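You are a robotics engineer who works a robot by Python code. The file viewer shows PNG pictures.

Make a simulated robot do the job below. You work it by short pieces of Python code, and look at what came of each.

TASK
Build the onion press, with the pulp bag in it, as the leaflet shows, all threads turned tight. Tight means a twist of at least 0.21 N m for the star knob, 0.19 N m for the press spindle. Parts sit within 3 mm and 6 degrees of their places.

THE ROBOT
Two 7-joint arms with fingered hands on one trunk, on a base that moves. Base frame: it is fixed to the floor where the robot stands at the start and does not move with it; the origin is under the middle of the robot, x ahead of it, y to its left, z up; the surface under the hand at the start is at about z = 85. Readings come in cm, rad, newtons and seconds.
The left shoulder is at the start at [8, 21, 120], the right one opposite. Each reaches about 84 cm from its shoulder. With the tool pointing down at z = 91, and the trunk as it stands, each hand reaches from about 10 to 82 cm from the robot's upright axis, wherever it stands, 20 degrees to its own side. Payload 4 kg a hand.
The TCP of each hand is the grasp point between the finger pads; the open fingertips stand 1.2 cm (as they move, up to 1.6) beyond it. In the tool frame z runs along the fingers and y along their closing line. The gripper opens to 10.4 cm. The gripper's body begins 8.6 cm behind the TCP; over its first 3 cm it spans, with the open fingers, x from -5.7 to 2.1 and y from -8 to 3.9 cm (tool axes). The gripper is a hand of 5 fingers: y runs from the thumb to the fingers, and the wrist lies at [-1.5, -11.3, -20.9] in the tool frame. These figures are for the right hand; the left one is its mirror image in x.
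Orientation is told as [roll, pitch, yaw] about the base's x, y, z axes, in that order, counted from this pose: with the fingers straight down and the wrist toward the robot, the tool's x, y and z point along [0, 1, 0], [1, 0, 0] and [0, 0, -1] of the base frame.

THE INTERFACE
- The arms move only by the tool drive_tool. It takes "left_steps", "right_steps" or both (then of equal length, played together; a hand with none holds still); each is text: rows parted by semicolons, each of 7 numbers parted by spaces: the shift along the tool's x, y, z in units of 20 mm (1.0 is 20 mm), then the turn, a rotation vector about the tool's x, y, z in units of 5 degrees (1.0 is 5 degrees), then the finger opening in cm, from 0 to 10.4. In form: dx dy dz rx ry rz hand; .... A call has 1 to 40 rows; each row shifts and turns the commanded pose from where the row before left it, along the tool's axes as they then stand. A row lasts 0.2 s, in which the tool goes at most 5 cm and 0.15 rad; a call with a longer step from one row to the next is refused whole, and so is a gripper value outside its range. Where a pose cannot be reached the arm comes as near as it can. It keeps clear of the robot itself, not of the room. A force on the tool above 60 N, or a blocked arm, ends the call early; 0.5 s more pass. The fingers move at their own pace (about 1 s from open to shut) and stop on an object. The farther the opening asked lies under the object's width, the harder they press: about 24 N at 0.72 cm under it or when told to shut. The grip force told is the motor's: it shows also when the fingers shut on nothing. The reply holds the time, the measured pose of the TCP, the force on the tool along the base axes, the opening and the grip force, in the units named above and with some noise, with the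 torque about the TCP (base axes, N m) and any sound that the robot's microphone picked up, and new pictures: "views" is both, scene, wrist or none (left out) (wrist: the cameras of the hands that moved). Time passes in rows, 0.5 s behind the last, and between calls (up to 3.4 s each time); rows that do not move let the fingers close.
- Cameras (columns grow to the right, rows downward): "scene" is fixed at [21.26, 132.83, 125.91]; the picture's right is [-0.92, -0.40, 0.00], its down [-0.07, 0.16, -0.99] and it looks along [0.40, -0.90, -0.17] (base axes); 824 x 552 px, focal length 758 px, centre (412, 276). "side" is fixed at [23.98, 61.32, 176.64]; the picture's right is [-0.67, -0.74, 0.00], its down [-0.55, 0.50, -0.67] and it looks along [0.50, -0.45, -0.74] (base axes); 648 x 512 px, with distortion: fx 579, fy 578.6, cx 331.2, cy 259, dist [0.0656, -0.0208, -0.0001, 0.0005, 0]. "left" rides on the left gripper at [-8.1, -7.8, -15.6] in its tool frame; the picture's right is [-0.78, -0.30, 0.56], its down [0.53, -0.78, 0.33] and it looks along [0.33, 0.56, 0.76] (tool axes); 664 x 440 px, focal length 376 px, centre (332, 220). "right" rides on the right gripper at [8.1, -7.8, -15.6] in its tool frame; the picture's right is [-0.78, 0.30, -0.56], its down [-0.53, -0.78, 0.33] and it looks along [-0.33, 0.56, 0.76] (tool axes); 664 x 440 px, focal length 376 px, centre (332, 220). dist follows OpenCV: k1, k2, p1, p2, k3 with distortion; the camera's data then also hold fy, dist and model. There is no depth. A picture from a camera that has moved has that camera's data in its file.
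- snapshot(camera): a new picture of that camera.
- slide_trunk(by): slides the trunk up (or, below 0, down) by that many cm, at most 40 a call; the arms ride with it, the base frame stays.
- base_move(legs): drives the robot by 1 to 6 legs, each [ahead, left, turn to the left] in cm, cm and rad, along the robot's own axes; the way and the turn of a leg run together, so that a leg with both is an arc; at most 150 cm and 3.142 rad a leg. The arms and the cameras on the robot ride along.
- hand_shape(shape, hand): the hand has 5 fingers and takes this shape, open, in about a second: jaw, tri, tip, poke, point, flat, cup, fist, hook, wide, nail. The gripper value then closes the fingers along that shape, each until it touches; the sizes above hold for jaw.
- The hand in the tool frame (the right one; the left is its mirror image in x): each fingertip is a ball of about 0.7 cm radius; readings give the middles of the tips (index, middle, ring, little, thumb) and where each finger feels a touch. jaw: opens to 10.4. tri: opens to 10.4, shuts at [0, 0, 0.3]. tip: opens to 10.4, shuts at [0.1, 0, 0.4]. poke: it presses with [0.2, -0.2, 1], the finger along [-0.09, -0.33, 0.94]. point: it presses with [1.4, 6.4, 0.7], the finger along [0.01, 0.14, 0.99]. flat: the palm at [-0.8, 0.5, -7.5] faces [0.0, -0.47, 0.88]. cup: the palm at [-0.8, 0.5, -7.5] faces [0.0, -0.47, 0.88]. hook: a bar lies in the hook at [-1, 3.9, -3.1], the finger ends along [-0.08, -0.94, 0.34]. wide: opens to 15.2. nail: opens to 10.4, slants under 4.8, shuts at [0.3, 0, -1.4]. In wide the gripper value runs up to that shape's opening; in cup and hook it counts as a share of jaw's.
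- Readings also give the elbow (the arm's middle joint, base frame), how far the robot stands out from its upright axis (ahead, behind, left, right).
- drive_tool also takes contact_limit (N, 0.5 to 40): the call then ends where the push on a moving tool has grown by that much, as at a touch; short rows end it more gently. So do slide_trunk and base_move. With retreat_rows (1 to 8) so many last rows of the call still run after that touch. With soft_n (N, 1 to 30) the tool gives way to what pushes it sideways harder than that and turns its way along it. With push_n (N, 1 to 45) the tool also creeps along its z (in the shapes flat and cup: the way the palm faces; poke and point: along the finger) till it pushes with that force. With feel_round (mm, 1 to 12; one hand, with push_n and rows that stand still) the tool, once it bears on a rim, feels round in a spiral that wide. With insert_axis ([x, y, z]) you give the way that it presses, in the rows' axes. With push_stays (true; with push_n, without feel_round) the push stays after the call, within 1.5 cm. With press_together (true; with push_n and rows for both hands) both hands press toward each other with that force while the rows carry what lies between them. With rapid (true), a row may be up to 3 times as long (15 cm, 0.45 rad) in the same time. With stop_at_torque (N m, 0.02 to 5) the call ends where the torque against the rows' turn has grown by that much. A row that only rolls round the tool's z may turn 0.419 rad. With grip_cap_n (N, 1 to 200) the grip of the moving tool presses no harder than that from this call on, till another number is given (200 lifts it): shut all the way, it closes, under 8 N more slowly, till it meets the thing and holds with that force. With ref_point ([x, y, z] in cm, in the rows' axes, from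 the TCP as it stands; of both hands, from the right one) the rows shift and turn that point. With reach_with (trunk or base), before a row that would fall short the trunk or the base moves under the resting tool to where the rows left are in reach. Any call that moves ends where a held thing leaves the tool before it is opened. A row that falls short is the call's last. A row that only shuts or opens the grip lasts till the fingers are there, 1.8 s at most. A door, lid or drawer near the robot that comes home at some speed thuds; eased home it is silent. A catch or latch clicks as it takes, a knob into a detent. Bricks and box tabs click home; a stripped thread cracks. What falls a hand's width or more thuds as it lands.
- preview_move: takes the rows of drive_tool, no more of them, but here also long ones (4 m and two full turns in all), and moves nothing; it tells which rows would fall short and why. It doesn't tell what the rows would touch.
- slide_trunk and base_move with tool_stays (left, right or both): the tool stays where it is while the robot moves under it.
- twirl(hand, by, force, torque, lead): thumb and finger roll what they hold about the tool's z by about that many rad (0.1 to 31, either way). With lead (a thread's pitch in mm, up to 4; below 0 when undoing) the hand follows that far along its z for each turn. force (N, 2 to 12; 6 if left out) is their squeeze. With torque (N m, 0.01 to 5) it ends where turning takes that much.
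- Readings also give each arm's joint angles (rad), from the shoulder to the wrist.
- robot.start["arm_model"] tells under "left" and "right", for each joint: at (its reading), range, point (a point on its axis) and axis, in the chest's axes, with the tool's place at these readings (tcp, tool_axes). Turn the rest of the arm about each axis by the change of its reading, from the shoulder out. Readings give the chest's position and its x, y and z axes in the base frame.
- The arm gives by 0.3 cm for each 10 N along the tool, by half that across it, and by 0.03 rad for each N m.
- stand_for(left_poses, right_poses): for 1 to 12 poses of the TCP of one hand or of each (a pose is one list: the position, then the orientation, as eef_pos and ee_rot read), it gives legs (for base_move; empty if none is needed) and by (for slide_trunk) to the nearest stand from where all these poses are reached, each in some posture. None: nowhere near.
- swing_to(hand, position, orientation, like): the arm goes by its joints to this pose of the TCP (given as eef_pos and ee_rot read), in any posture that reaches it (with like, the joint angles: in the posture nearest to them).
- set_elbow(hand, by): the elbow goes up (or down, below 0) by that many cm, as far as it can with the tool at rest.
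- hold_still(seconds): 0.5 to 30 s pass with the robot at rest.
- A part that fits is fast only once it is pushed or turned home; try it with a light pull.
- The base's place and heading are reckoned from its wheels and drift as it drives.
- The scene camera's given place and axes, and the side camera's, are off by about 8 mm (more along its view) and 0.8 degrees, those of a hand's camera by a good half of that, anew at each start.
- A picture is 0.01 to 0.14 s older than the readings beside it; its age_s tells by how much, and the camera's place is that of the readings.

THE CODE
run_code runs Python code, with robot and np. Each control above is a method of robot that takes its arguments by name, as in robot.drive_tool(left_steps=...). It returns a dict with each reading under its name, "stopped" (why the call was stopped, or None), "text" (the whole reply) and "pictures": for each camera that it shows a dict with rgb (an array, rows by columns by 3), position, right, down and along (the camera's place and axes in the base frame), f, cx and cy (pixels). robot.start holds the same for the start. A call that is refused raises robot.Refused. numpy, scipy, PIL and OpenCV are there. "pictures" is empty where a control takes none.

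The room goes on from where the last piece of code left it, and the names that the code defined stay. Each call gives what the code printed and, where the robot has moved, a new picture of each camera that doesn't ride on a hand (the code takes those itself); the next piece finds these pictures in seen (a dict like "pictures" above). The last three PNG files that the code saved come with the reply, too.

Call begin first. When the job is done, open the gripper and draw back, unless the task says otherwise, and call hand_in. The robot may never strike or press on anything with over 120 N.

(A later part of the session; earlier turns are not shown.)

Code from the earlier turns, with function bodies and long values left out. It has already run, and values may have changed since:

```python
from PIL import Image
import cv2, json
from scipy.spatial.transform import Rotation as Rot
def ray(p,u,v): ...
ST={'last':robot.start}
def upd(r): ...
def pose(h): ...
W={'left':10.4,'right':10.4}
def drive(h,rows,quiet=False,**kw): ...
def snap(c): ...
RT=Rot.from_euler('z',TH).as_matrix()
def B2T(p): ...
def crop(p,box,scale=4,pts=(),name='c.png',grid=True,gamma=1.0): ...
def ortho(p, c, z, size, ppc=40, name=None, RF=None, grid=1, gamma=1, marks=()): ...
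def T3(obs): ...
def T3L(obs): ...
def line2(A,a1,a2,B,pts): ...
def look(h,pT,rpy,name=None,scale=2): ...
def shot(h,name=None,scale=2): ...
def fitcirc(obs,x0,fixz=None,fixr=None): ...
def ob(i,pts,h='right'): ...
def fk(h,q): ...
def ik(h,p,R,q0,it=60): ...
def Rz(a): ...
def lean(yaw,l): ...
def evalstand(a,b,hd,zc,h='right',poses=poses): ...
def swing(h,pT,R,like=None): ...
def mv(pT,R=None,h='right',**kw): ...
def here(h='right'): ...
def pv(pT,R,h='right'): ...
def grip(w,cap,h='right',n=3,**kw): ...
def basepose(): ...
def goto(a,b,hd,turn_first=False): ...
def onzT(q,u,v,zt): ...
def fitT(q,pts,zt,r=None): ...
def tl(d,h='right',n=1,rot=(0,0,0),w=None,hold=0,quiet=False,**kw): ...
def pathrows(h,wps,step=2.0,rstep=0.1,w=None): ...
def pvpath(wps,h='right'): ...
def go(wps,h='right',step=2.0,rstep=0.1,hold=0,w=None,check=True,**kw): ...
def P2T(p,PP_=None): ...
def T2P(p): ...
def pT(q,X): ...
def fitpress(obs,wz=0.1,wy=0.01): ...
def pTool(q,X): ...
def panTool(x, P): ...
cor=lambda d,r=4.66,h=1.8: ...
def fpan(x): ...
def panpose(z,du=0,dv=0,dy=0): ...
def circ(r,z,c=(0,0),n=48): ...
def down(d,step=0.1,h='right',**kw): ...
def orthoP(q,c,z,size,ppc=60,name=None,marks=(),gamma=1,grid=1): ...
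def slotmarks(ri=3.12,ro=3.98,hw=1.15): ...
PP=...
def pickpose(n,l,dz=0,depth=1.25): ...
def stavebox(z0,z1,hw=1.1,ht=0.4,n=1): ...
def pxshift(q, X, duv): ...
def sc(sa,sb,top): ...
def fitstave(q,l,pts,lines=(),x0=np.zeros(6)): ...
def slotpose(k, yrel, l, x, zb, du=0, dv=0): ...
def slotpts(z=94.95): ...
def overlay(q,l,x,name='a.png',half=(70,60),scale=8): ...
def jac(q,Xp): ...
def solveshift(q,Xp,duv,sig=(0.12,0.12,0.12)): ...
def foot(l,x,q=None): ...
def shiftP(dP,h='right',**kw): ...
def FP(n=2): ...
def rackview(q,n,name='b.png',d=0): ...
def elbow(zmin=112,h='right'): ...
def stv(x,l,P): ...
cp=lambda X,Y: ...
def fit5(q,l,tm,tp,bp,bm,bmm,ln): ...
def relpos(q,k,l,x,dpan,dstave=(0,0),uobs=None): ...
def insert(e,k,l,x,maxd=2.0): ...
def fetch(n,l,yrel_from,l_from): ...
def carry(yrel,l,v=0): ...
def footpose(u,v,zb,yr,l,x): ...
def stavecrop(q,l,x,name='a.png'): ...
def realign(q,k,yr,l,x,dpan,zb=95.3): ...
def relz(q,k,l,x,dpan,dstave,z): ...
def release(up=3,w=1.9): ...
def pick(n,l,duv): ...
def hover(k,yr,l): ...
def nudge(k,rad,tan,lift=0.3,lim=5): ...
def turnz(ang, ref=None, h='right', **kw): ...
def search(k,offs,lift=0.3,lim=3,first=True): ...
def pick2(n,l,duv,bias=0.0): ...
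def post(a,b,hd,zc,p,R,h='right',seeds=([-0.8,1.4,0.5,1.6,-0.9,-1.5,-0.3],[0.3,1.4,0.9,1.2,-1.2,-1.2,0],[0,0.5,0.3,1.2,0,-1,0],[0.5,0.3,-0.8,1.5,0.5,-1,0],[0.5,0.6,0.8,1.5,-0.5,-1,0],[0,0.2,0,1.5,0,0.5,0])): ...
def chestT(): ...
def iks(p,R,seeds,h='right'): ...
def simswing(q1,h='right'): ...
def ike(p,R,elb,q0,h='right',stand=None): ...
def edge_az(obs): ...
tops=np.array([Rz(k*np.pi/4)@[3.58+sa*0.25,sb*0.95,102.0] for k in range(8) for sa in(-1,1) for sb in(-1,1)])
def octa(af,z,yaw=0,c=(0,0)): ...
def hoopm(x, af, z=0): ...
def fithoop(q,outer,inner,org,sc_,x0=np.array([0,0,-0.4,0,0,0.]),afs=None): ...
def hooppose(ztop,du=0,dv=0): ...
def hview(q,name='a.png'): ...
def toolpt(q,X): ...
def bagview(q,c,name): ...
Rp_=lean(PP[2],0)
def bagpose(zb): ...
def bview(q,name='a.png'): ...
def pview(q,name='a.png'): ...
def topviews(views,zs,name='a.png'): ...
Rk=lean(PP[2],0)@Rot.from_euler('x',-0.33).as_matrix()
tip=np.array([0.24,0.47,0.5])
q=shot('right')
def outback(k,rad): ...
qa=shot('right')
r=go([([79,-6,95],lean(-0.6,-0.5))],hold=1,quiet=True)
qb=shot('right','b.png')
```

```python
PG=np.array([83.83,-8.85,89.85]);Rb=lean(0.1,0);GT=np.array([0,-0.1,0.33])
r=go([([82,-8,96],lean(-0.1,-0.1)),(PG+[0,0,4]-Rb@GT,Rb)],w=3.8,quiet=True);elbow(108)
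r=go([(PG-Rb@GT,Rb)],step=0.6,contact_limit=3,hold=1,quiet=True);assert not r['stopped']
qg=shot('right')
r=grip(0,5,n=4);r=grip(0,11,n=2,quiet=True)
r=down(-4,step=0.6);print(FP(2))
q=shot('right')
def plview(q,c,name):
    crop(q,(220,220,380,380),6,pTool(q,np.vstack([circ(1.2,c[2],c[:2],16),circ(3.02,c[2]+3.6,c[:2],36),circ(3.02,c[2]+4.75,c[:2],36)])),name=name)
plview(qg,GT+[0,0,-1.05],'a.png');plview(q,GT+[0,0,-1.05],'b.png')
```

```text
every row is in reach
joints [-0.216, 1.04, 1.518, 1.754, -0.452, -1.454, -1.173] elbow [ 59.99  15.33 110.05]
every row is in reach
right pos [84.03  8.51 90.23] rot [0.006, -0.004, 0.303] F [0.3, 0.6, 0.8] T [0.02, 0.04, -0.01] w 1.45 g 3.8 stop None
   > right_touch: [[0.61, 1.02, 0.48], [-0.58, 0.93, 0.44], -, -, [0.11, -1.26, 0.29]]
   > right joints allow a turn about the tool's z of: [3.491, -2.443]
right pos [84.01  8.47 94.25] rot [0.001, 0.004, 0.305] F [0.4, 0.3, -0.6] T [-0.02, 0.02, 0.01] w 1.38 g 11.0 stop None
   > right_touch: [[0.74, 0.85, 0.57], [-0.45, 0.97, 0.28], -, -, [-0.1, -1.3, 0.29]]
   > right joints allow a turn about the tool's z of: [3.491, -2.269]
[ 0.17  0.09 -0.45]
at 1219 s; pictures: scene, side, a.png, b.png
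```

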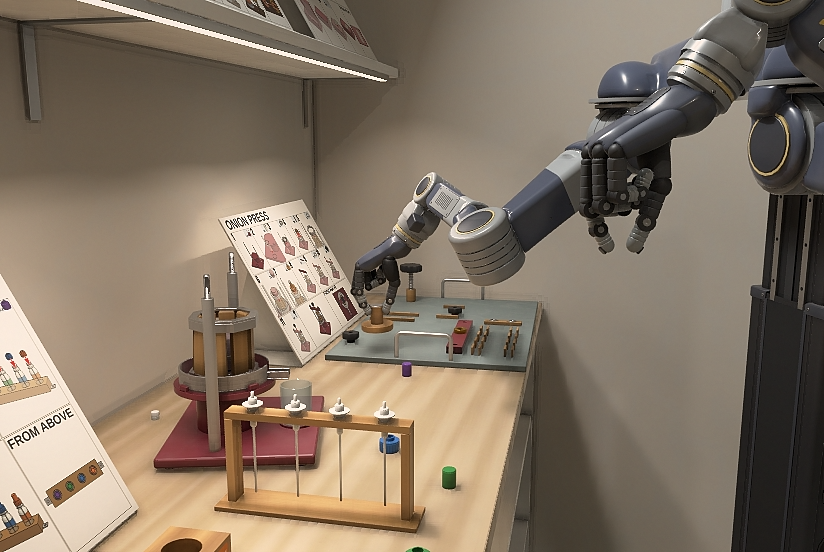

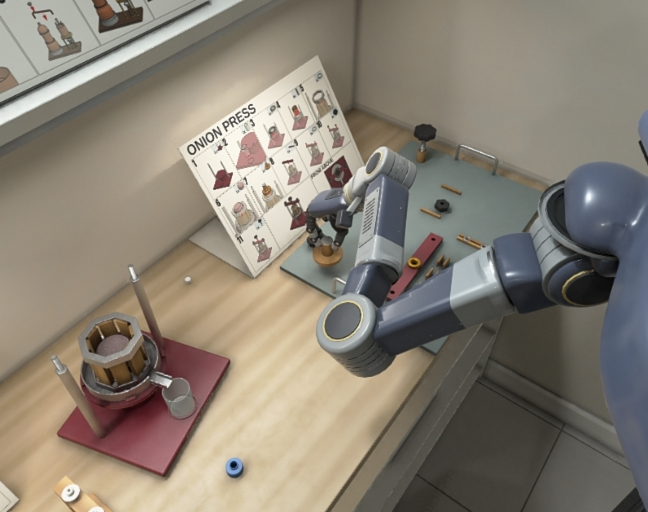

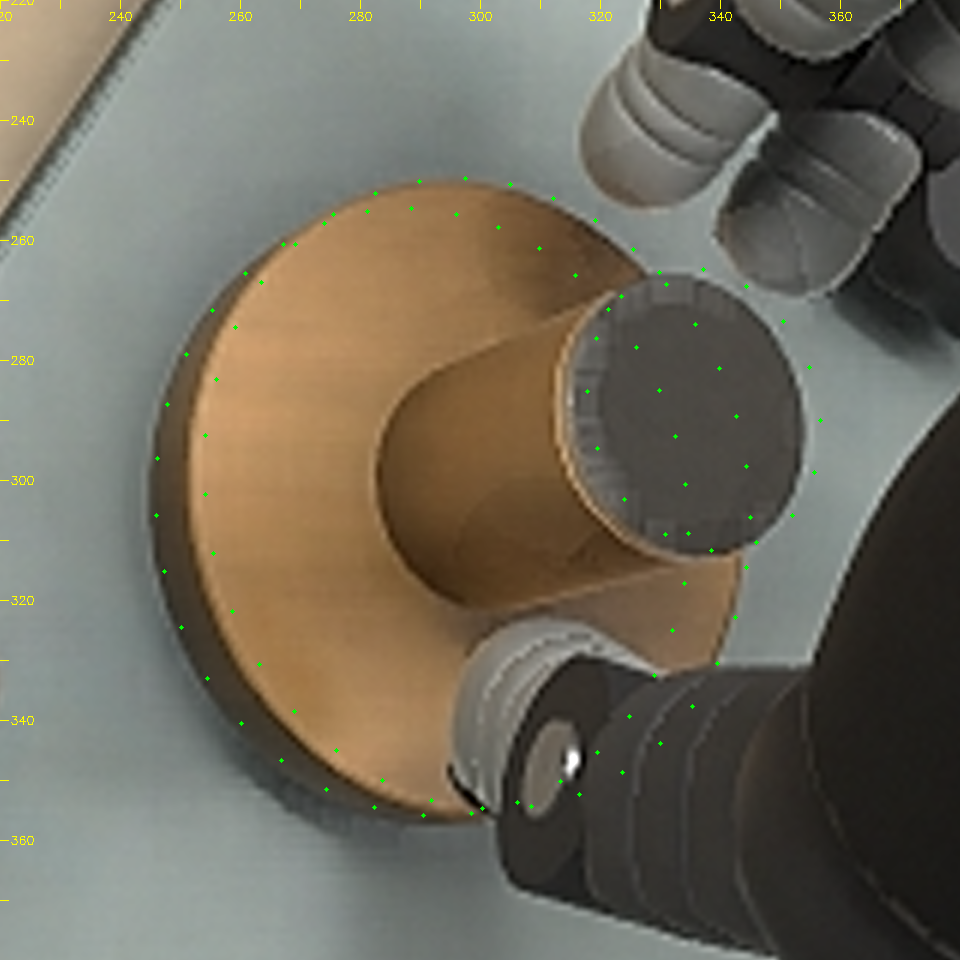

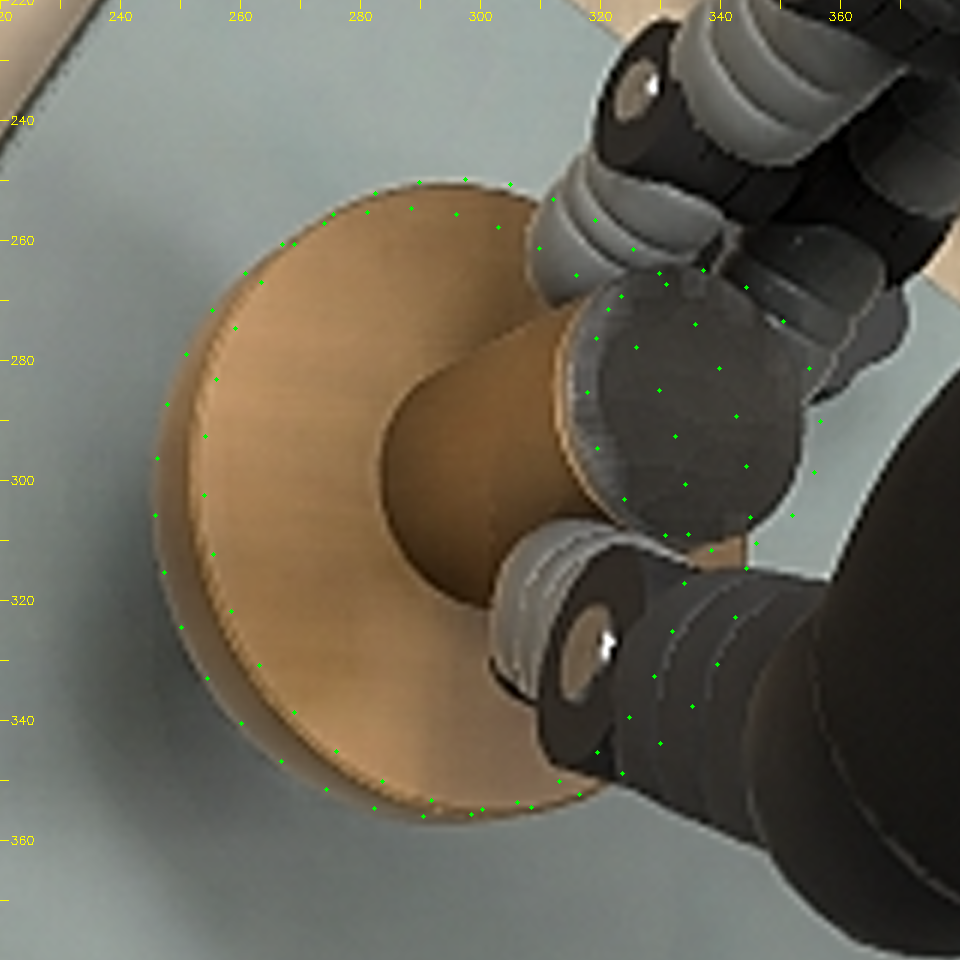

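```python
PB=np.array([0.02,-0.12,4.08])
def platepose(zb,du=-0.04,dv=0.08): return P2T([du,dv,zb])-Rp_@PB,Rp_
r=go([([80,-3,102],Rb),([78,15,109],lean(0.2,0)),(P2T([-10,0,109]),Rp_),platepose(104.5),platepose(102.6)],step=1.5,hold=1);elbow(110)
def plv(q,name='a.png'):
    im=crop(q,(160,190,380,410),5.5,np.vstack([pT(q,P2T(octa(8.8,102.25))),pT(q,P2T(circ(5.93,95.35,(0,0),36))),pT(q,P2T(octa(8.65,94.95)))]),name=None,gamma=0.85)
    for u,v in pTool(q,circ(3.02,PB[2],PB[:2],36)): cv2.circle(im,(int(round((u-160)*5.5)),int(round((v-190)*5.5))),2,(255,0,0),-1)
    Image.fromarray(im).save(name)
q=shot('right');plv(q);print(toolpt(q,PB),jac(q,[0,0,95]))
```

```text
every row is in reach
right pos [ 84.98  52.02 106.73] rot [0.002, -0.002, 0.489] F [0.4, -0.3, 0.0] T [0.03, 0.02, -0.04] w 1.23 g 10.7 stop None
   > right_touch: [[0.67, 0.87, 0.45], [-0.47, 0.81, 0.4], -, -, [-0.01, -1.32, 0.3]]
   > right joints allow a turn about the tool's z of: [0.873, -1.222]
joints [-0.597, 1.395, 1.072, 0.897, -1.059, -1.183, -0.073] elbow [ 54.61  24.46 119.07]
[ -0.11   0.05 102.61] [[  5.56 -11.19   5.01]
 [-12.06  -5.9   -1.77]]
at 1230 s; pictures: scene, side, a.png
```

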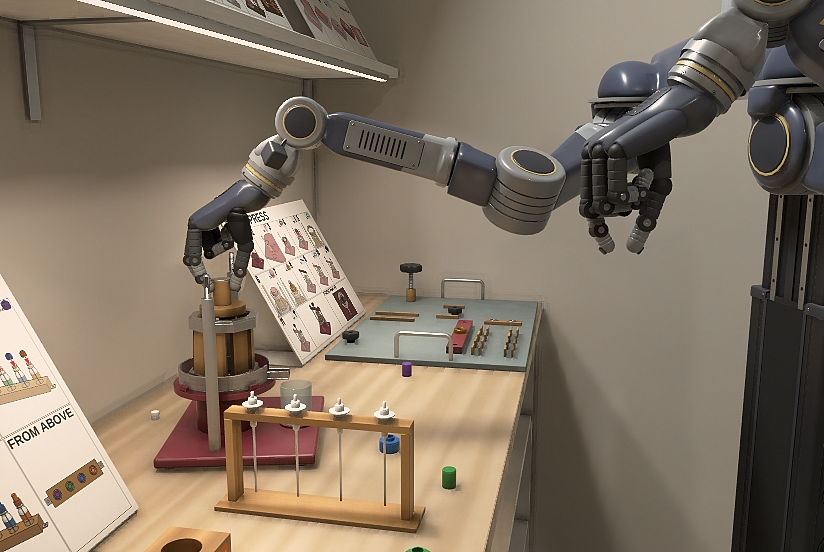

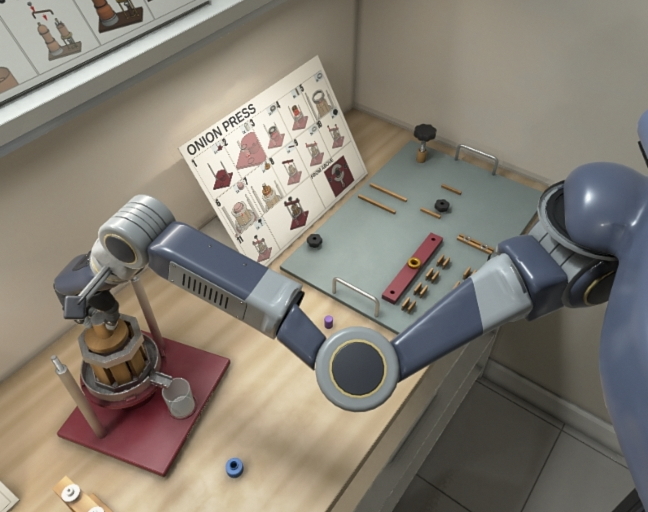

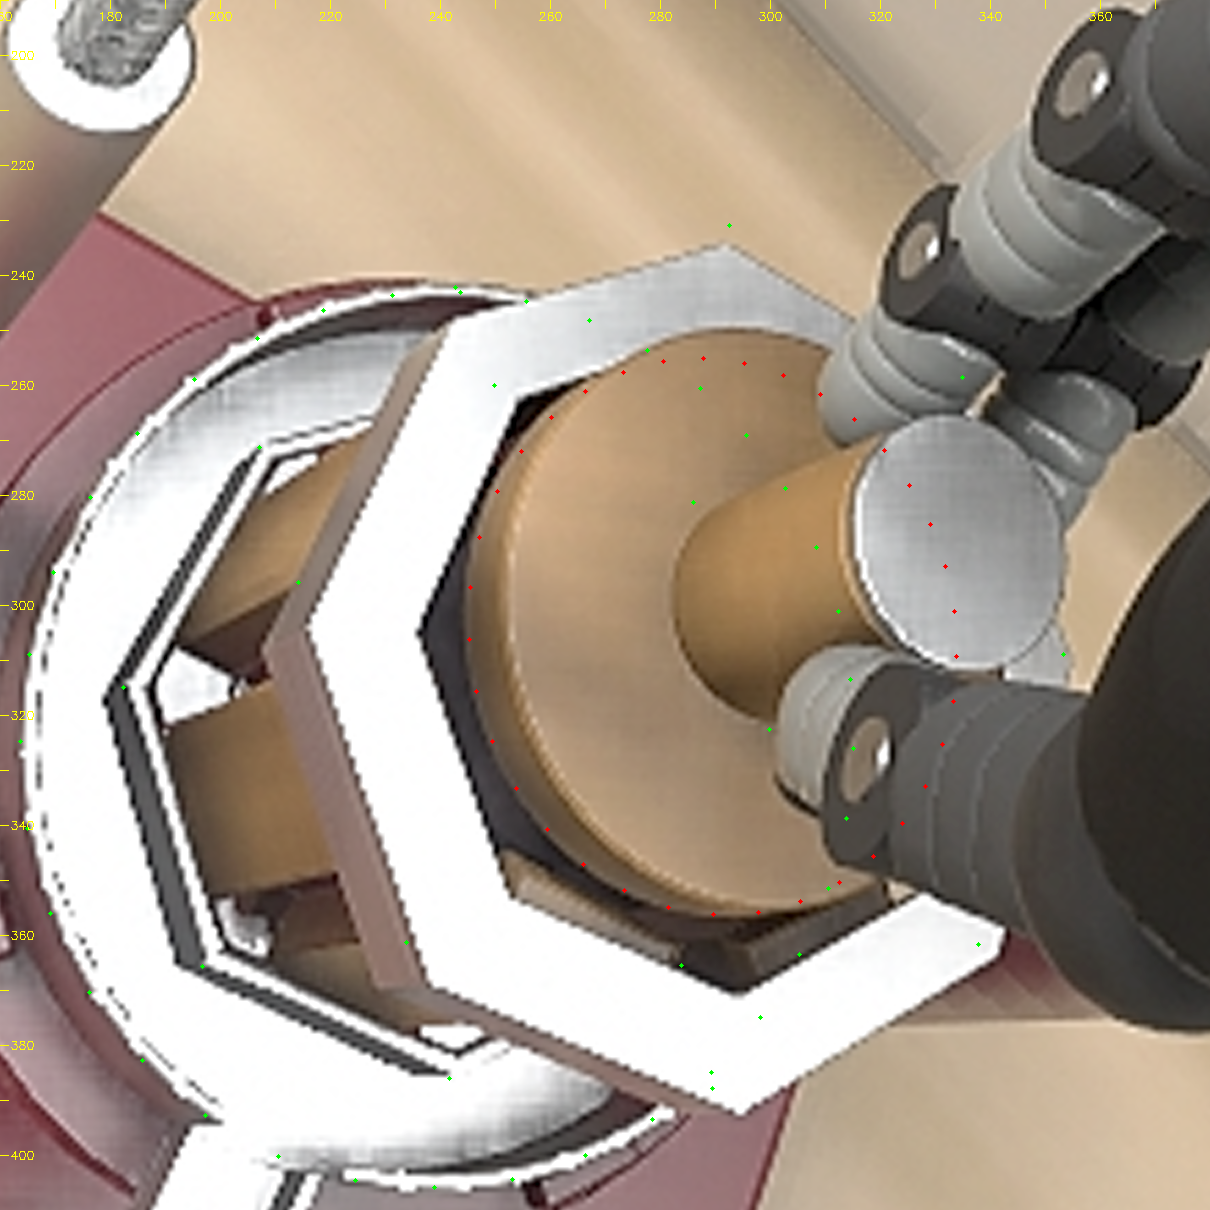

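```python
import inspect,time
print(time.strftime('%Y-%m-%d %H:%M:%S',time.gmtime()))
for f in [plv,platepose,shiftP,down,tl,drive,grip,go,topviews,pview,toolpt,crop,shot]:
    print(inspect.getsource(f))
print(ST['last']['text'])
q=shot('right','pl_now')
plv(q)
```

```text
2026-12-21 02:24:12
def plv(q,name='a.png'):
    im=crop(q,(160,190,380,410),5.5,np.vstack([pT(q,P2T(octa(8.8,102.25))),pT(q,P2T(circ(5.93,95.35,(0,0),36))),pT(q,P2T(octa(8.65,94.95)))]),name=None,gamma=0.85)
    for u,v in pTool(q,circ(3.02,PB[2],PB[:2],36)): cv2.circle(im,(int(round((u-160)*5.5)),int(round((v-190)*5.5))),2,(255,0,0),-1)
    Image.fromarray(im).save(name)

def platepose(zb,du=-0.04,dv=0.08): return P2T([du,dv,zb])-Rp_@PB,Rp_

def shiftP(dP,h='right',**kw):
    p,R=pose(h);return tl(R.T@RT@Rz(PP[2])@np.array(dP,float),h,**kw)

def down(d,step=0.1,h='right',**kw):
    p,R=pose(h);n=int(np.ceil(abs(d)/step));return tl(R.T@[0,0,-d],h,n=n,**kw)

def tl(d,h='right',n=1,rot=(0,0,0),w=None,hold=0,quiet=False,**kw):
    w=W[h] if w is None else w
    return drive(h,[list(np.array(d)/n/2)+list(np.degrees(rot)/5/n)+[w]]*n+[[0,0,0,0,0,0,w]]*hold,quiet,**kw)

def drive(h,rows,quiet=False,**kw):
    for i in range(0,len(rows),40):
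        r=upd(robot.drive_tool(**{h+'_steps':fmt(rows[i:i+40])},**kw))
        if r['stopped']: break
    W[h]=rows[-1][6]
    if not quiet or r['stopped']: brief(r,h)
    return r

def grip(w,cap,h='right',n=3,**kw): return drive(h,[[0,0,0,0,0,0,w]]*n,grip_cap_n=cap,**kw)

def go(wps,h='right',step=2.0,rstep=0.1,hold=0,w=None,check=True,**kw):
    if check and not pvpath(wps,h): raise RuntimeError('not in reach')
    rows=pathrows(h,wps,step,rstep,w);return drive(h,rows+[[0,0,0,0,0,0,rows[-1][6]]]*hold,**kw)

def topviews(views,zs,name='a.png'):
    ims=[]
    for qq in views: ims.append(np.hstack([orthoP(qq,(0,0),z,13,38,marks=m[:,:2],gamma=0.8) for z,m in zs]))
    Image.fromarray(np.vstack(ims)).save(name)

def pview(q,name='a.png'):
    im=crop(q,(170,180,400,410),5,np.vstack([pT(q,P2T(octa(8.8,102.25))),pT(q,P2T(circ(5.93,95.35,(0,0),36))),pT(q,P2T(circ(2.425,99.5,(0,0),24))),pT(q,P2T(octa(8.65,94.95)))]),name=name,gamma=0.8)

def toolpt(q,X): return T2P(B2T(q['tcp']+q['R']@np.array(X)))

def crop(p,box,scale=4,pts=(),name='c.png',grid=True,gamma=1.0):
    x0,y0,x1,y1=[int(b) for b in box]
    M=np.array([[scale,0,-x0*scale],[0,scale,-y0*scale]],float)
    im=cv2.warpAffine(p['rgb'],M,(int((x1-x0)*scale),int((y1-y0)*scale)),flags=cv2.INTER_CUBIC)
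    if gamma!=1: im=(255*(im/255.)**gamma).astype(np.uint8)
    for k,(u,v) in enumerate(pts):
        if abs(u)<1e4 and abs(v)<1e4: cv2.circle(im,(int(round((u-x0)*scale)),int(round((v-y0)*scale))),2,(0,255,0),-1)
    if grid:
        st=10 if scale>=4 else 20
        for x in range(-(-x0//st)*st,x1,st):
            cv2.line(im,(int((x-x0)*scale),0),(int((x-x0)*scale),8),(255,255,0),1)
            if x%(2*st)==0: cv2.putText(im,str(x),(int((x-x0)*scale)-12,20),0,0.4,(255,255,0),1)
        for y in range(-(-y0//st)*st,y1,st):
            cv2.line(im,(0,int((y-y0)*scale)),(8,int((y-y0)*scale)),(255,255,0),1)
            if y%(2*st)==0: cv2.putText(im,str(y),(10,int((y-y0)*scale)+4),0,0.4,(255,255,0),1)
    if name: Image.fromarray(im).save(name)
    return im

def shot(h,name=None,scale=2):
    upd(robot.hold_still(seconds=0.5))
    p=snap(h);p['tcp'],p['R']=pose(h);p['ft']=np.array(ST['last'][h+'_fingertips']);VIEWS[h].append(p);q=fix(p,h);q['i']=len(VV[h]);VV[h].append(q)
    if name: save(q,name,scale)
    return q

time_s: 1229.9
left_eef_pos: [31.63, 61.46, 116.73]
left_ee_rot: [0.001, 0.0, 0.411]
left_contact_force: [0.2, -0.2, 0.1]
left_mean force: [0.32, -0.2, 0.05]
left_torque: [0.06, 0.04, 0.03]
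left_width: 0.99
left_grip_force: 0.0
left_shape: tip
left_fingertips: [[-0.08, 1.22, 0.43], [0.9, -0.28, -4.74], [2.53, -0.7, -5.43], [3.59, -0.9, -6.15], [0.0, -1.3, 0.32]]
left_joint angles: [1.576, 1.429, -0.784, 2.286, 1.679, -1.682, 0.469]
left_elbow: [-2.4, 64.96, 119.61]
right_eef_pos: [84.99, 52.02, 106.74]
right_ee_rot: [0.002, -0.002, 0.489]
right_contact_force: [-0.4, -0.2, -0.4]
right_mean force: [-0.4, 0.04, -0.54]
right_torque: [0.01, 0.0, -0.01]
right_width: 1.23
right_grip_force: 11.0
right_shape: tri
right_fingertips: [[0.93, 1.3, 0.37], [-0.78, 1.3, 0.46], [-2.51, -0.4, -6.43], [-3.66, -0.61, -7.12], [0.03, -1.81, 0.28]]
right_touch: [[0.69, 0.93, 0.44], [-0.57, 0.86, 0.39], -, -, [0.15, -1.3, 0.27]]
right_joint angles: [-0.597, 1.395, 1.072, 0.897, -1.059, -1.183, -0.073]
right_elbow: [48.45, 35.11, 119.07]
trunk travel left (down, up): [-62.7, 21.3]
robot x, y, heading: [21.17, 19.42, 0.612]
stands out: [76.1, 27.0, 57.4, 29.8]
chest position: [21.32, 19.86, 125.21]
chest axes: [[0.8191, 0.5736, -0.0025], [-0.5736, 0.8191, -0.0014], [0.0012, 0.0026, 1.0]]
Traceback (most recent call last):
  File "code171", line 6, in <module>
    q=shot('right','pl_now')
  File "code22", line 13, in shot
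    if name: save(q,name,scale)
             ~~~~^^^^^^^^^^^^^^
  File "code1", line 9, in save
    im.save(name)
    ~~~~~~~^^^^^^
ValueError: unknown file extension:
at 1230 s; pictures: scene, side
```

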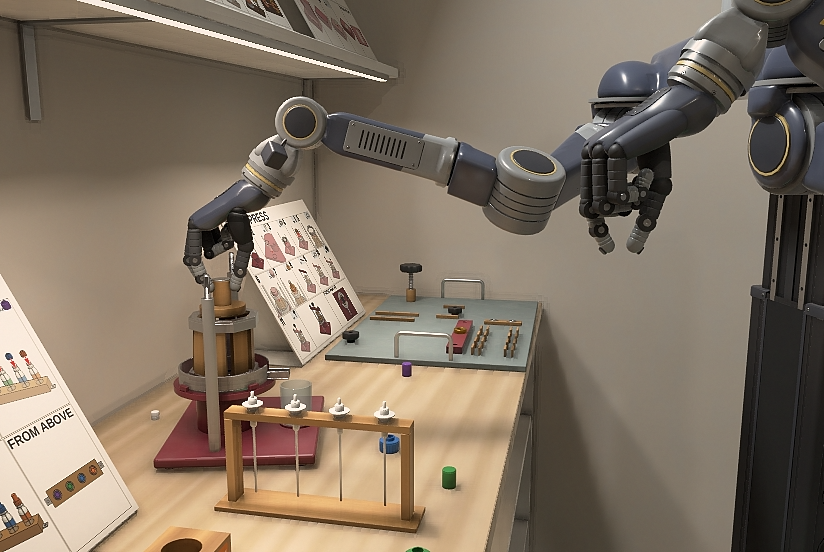

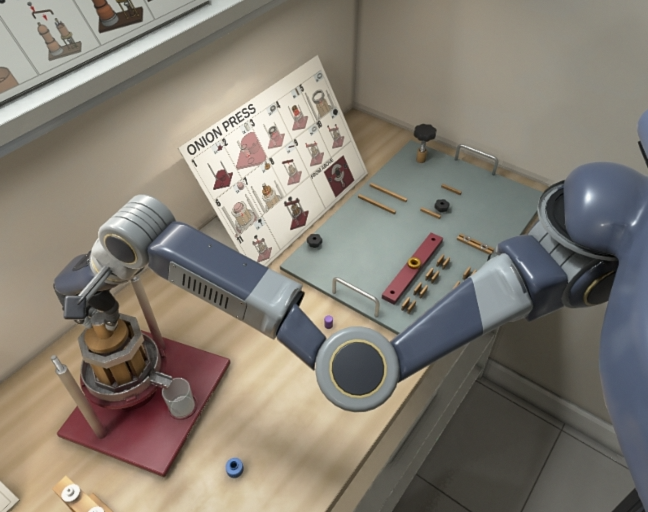

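```python
q=shot('right','b.png')
plv(q)
print(toolpt(q,PB))
s=snap('scene'); crop(s,(160,250,300,420),6,name='c.png',gamma=0.8)
```

```text
[ -0.12   0.05 102.61]
at 1231 s; pictures: scene, side, b.png, a.png, c.png
```

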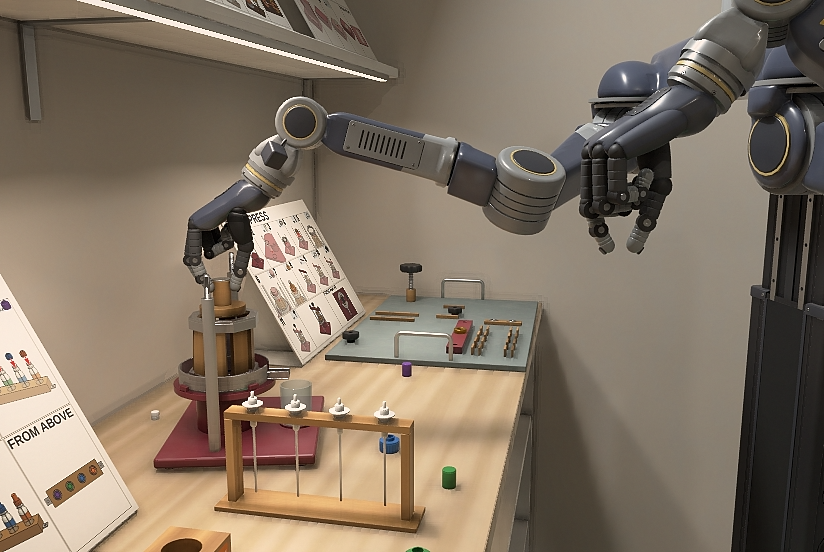

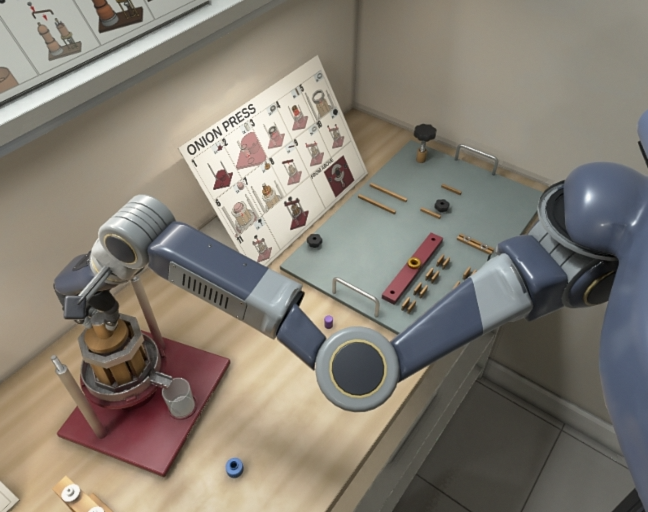

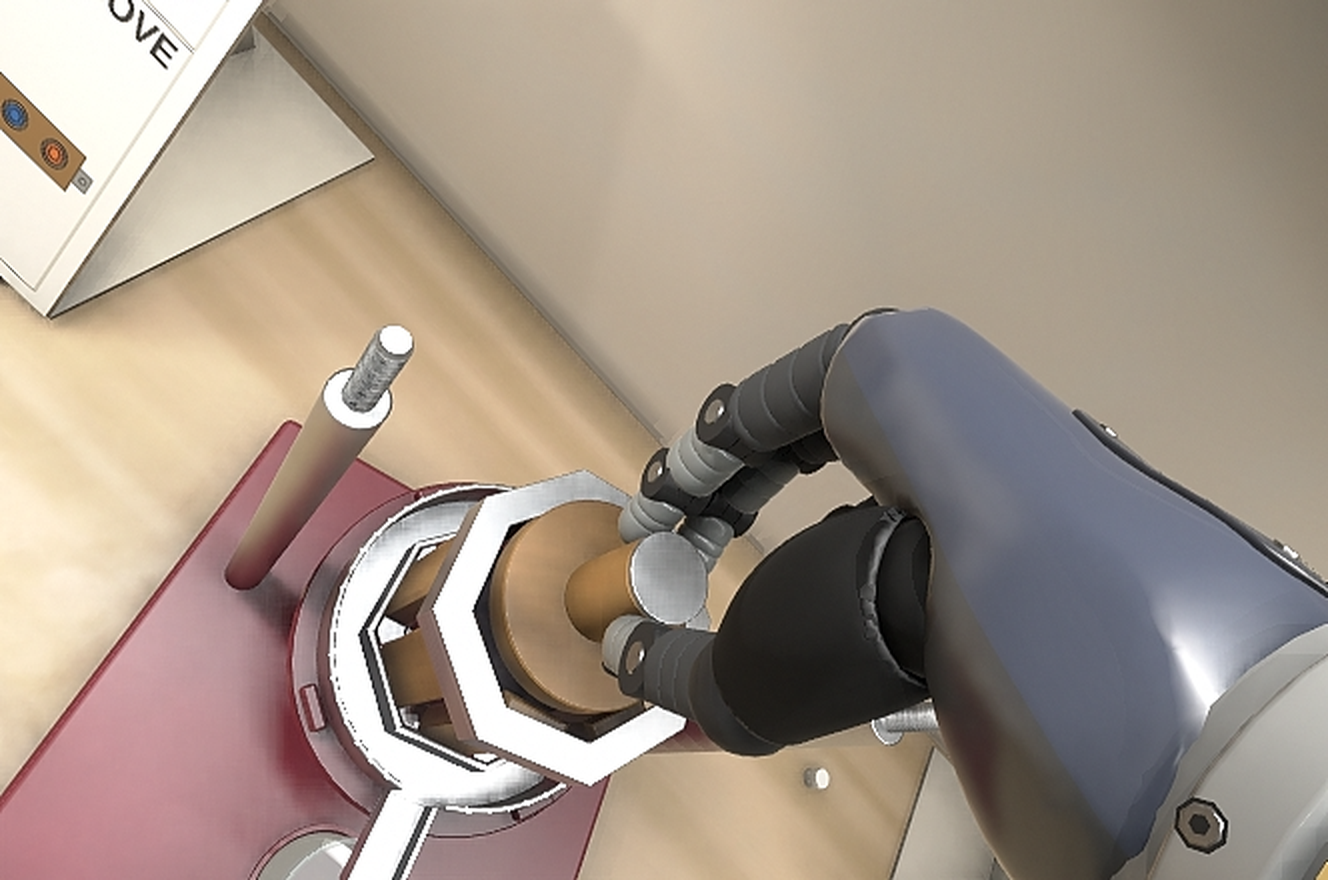

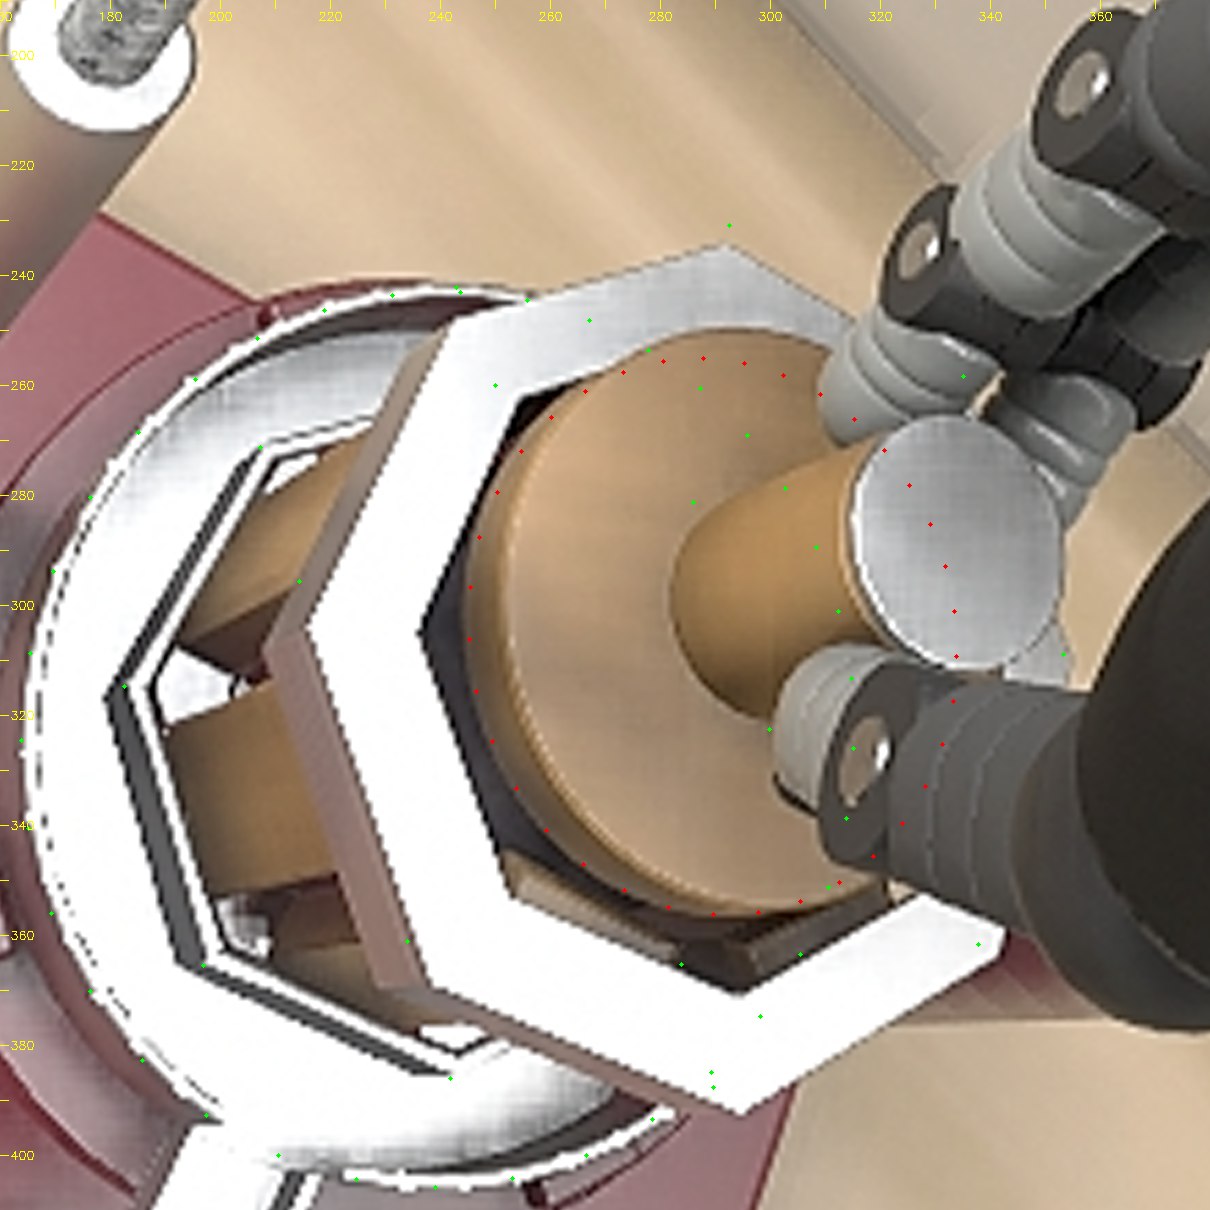

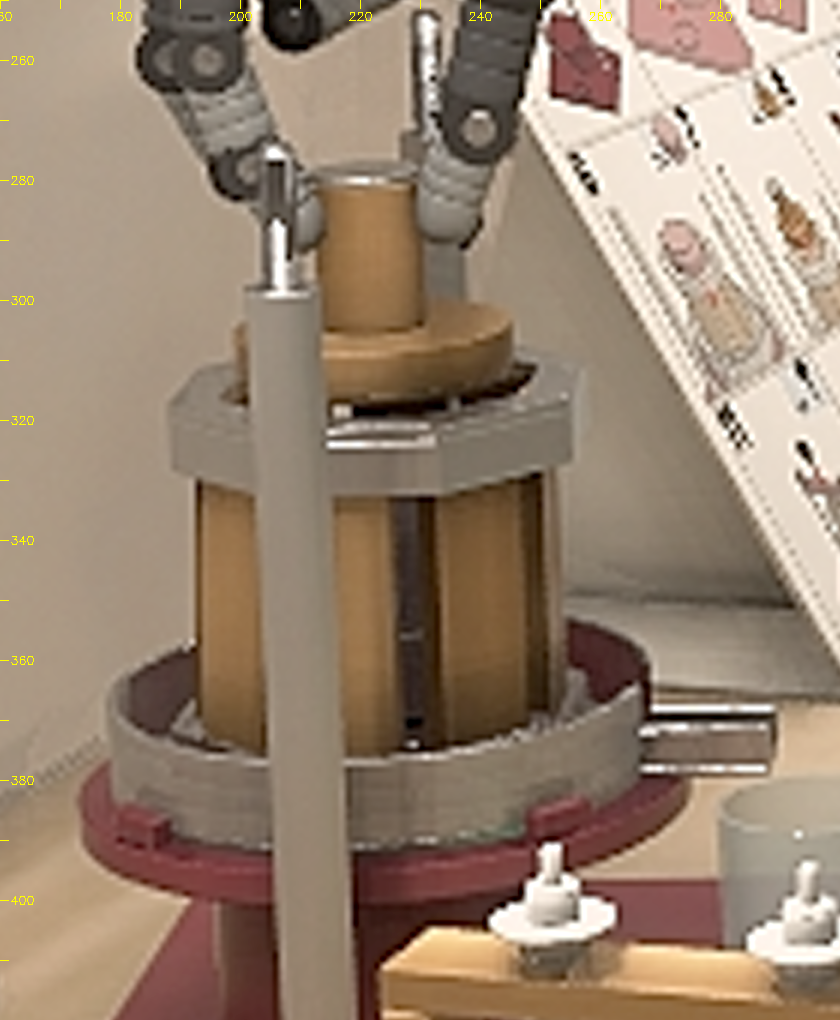

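```python
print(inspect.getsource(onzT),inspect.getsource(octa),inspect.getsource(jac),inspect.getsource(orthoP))
obs=[(241.8,247.8),(215.6,303.8),(238,369.3),(294.4,392.3),(342.5,362),(291.7,234.5)]
X=np.array([T2P(onzT(q,u,v,102.25)) for u,v in obs]) if 'u' in inspect.signature(onzT).parameters else None
print(X)
```

```text
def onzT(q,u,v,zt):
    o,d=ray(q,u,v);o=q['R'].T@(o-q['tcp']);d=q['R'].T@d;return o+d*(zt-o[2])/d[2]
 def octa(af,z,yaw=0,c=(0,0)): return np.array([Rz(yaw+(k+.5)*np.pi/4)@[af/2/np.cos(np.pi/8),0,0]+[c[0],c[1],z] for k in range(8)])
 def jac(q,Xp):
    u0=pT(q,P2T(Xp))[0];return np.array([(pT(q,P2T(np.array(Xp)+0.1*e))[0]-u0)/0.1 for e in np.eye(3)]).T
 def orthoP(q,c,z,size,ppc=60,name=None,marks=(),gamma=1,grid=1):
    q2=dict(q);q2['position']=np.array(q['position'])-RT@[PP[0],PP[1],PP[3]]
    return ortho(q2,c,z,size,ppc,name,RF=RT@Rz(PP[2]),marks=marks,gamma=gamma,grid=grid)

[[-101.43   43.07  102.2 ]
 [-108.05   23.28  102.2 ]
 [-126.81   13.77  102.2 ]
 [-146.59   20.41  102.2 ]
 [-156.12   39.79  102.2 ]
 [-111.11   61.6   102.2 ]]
at 1231 s; pictures: none, as the robot has not moved
```

```python
def onP(q,u,v,z):
    o,d=ray(q,u,v);oP=T2P(B2T(o));dP=T2P(B2T(o+d))-oP
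    return oP+dP*(z-oP[2])/dP[2]
X=np.array([onP(q,u,v,102.25) for u,v in obs]);print(X)
from scipy.optimize import least_squares
def fitoct(X,af=8.8):
    def res(x):
        O=octa(af,0,x[2],x[:2])[:,:2]
        return np.concatenate([p[:2]-O[np.argmin(np.linalg.norm(O-p[:2],axis=1))] for p in X])
    r=least_squares(res,[0,0,0.0]);return r.x,np.abs(r.fun).max()
print(fitoct(X))
print(toolpt(q,PB),jac(q,[0,0,102.25]))
```

```text
[[  1.47   4.3  102.25]
 [ -2.18   4.13 102.25]
 [ -4.68   1.43 102.25]
 [ -4.51  -2.21 102.25]
 [ -1.71  -4.74 102.25]
 [  4.13   1.78 102.25]]
(array([-0.16, -0.21,  0.05]), np.float64(0.07390933425717106))
[ -0.12   0.05 102.61] [[  5.8  -13.22   7.69]
 [-14.55  -7.53  -2.73]]
at 1231 s; pictures: none, as the robot has not moved
```

```python
shiftP([0.02,-0.18,0],n=2,hold=2,quiet=True)
r=down(1.2,step=0.08,contact_limit=2.0)
q=shot('right'); plv(q); print(toolpt(q,PB), ST['last']['right_mean force'], ST['last']['right_torque'])
s=snap('scene'); _=crop(s,(160,250,300,420),6,name='c.png',gamma=0.8)
```

```text
right pos [ 85.01  51.92 105.46] rot [0.002, -0.002, 0.489] F [-0.1, -0.3, 0.4] T [0.01, -0.02, -0.03] w 1.22 g 11.6 stop None
   > right_touch: [[0.61, 0.87, 0.31], [-0.6, 0.79, 0.45], -, -, [-0.02, -1.34, 0.33]]
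   > right joints allow a turn about the tool's z of: [0.873, -1.222]
[ -0.14  -0.11 101.34] [-0.34, 0.15, -0.54] [-0.01, 0.02, 0.0]
at 1236 s; pictures: scene, side, a.png, c.png
```

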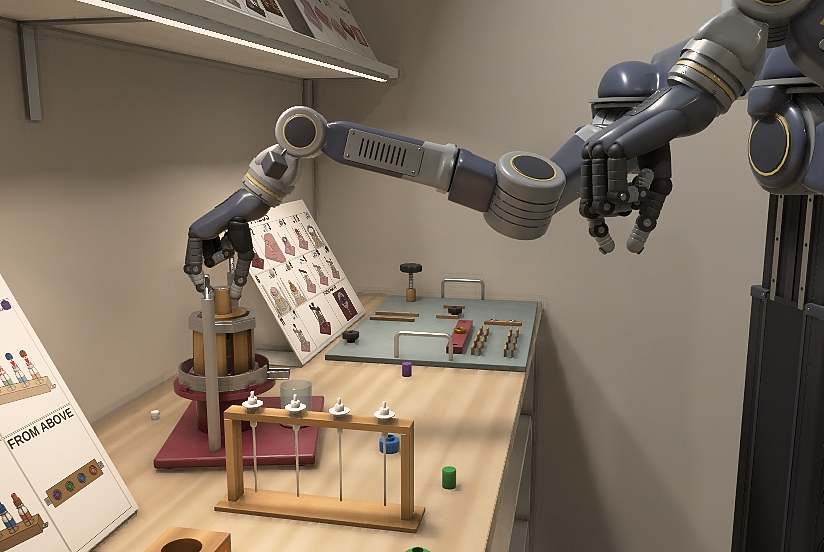

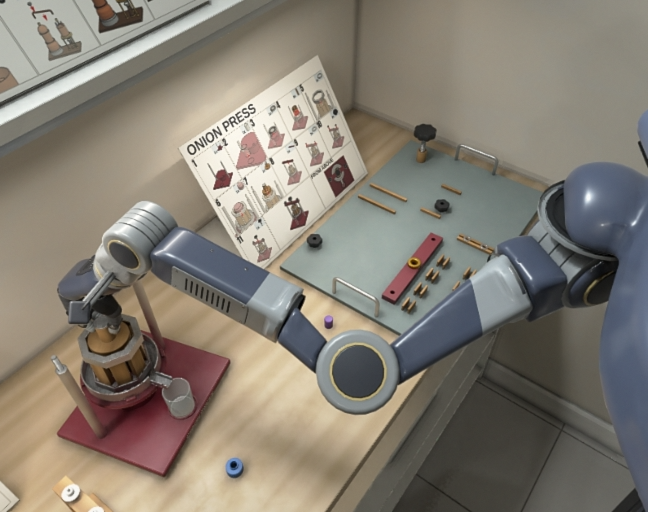

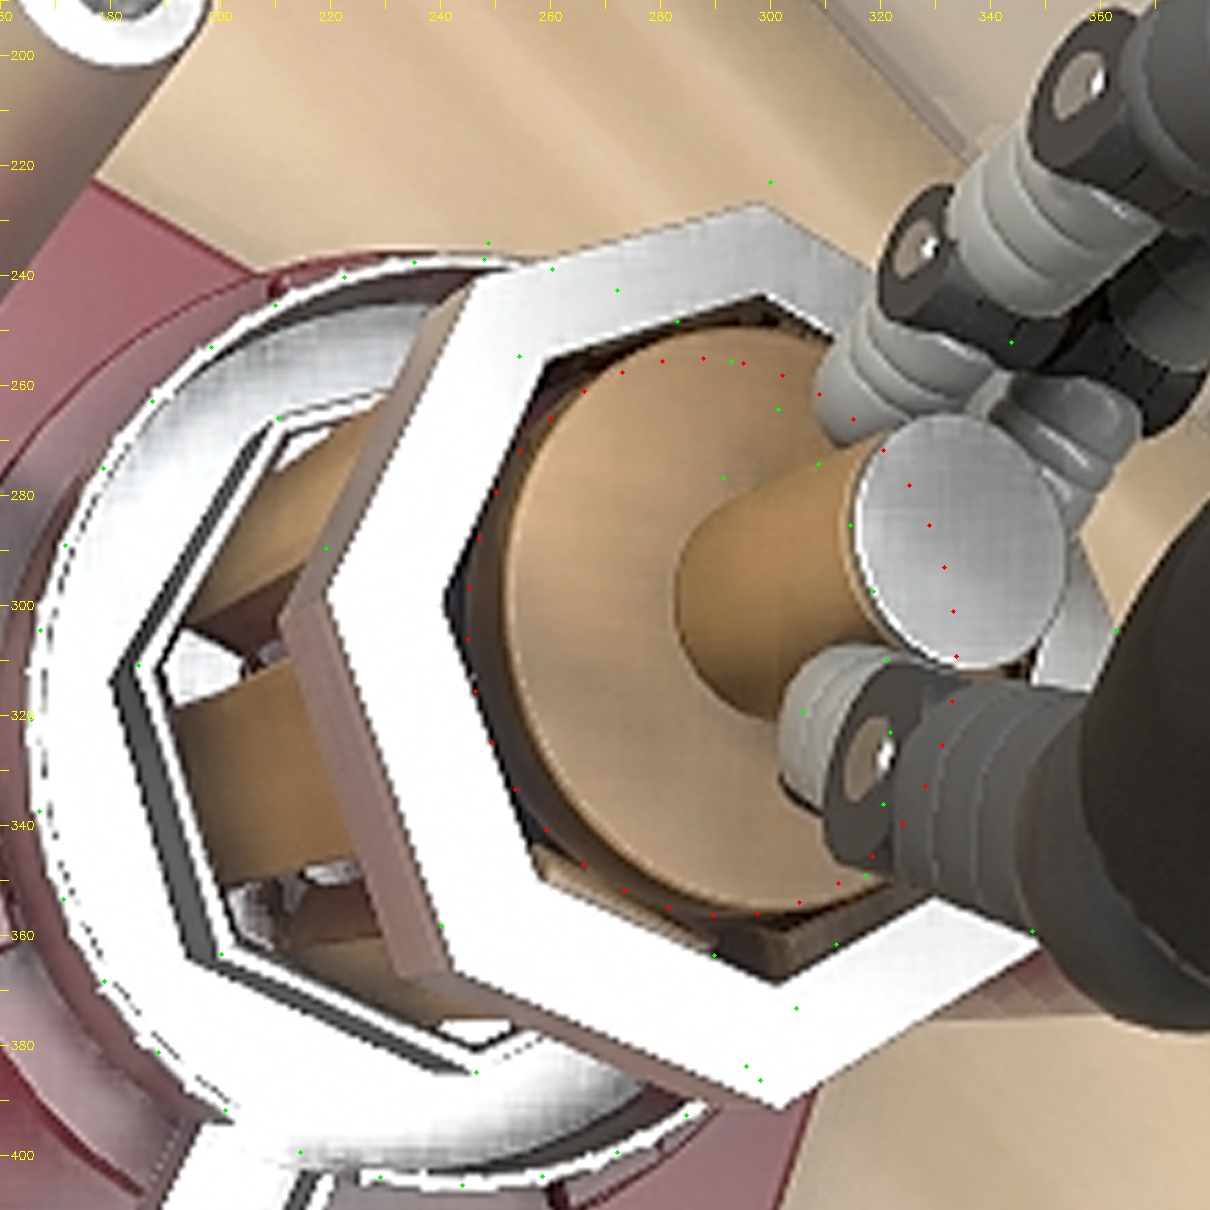

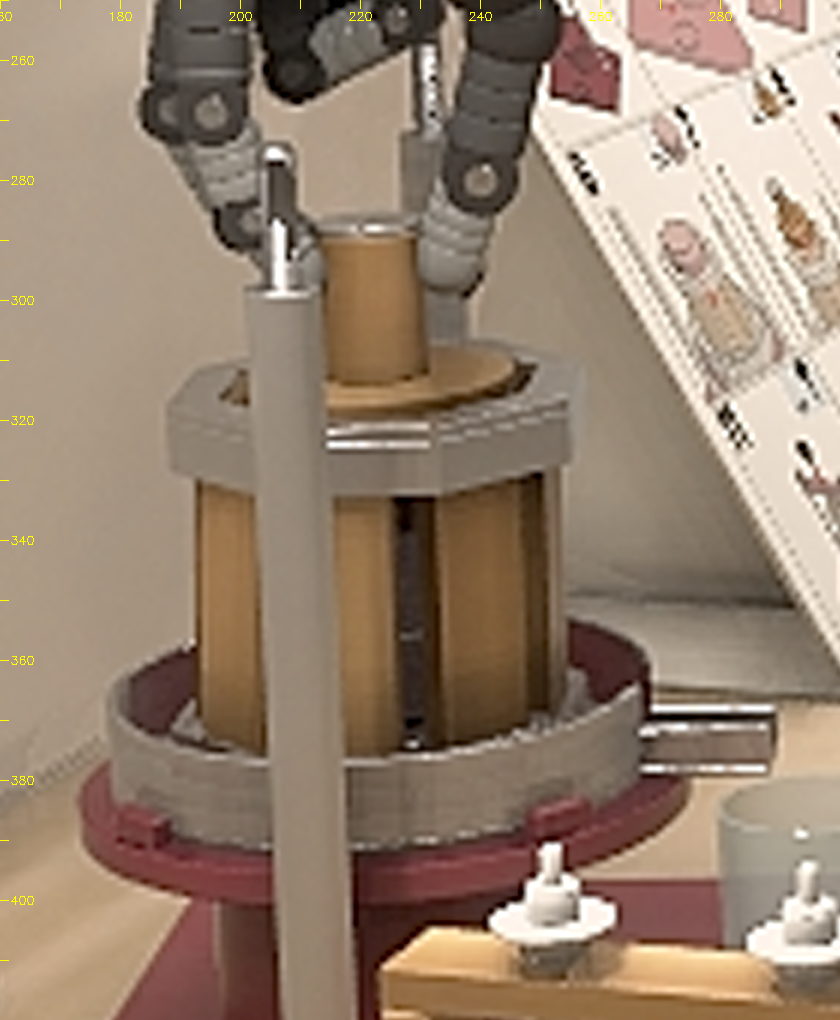

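```python
r=down(0.5,step=0.1,contact_limit=2.0,quiet=True)
shiftP([0.22,0.28,0],n=5,hold=2,quiet=True)
q=shot('right'); plv(q); print(toolpt(q,PB), ST['last']['right_mean force'], ST['last']['right_torque'])
```

```text
[  0.17   0.16 100.85] [-0.23, -0.23, -0.49] [-0.01, -0.01, 0.04]
at 1239 s; pictures: scene, side, a.png
```

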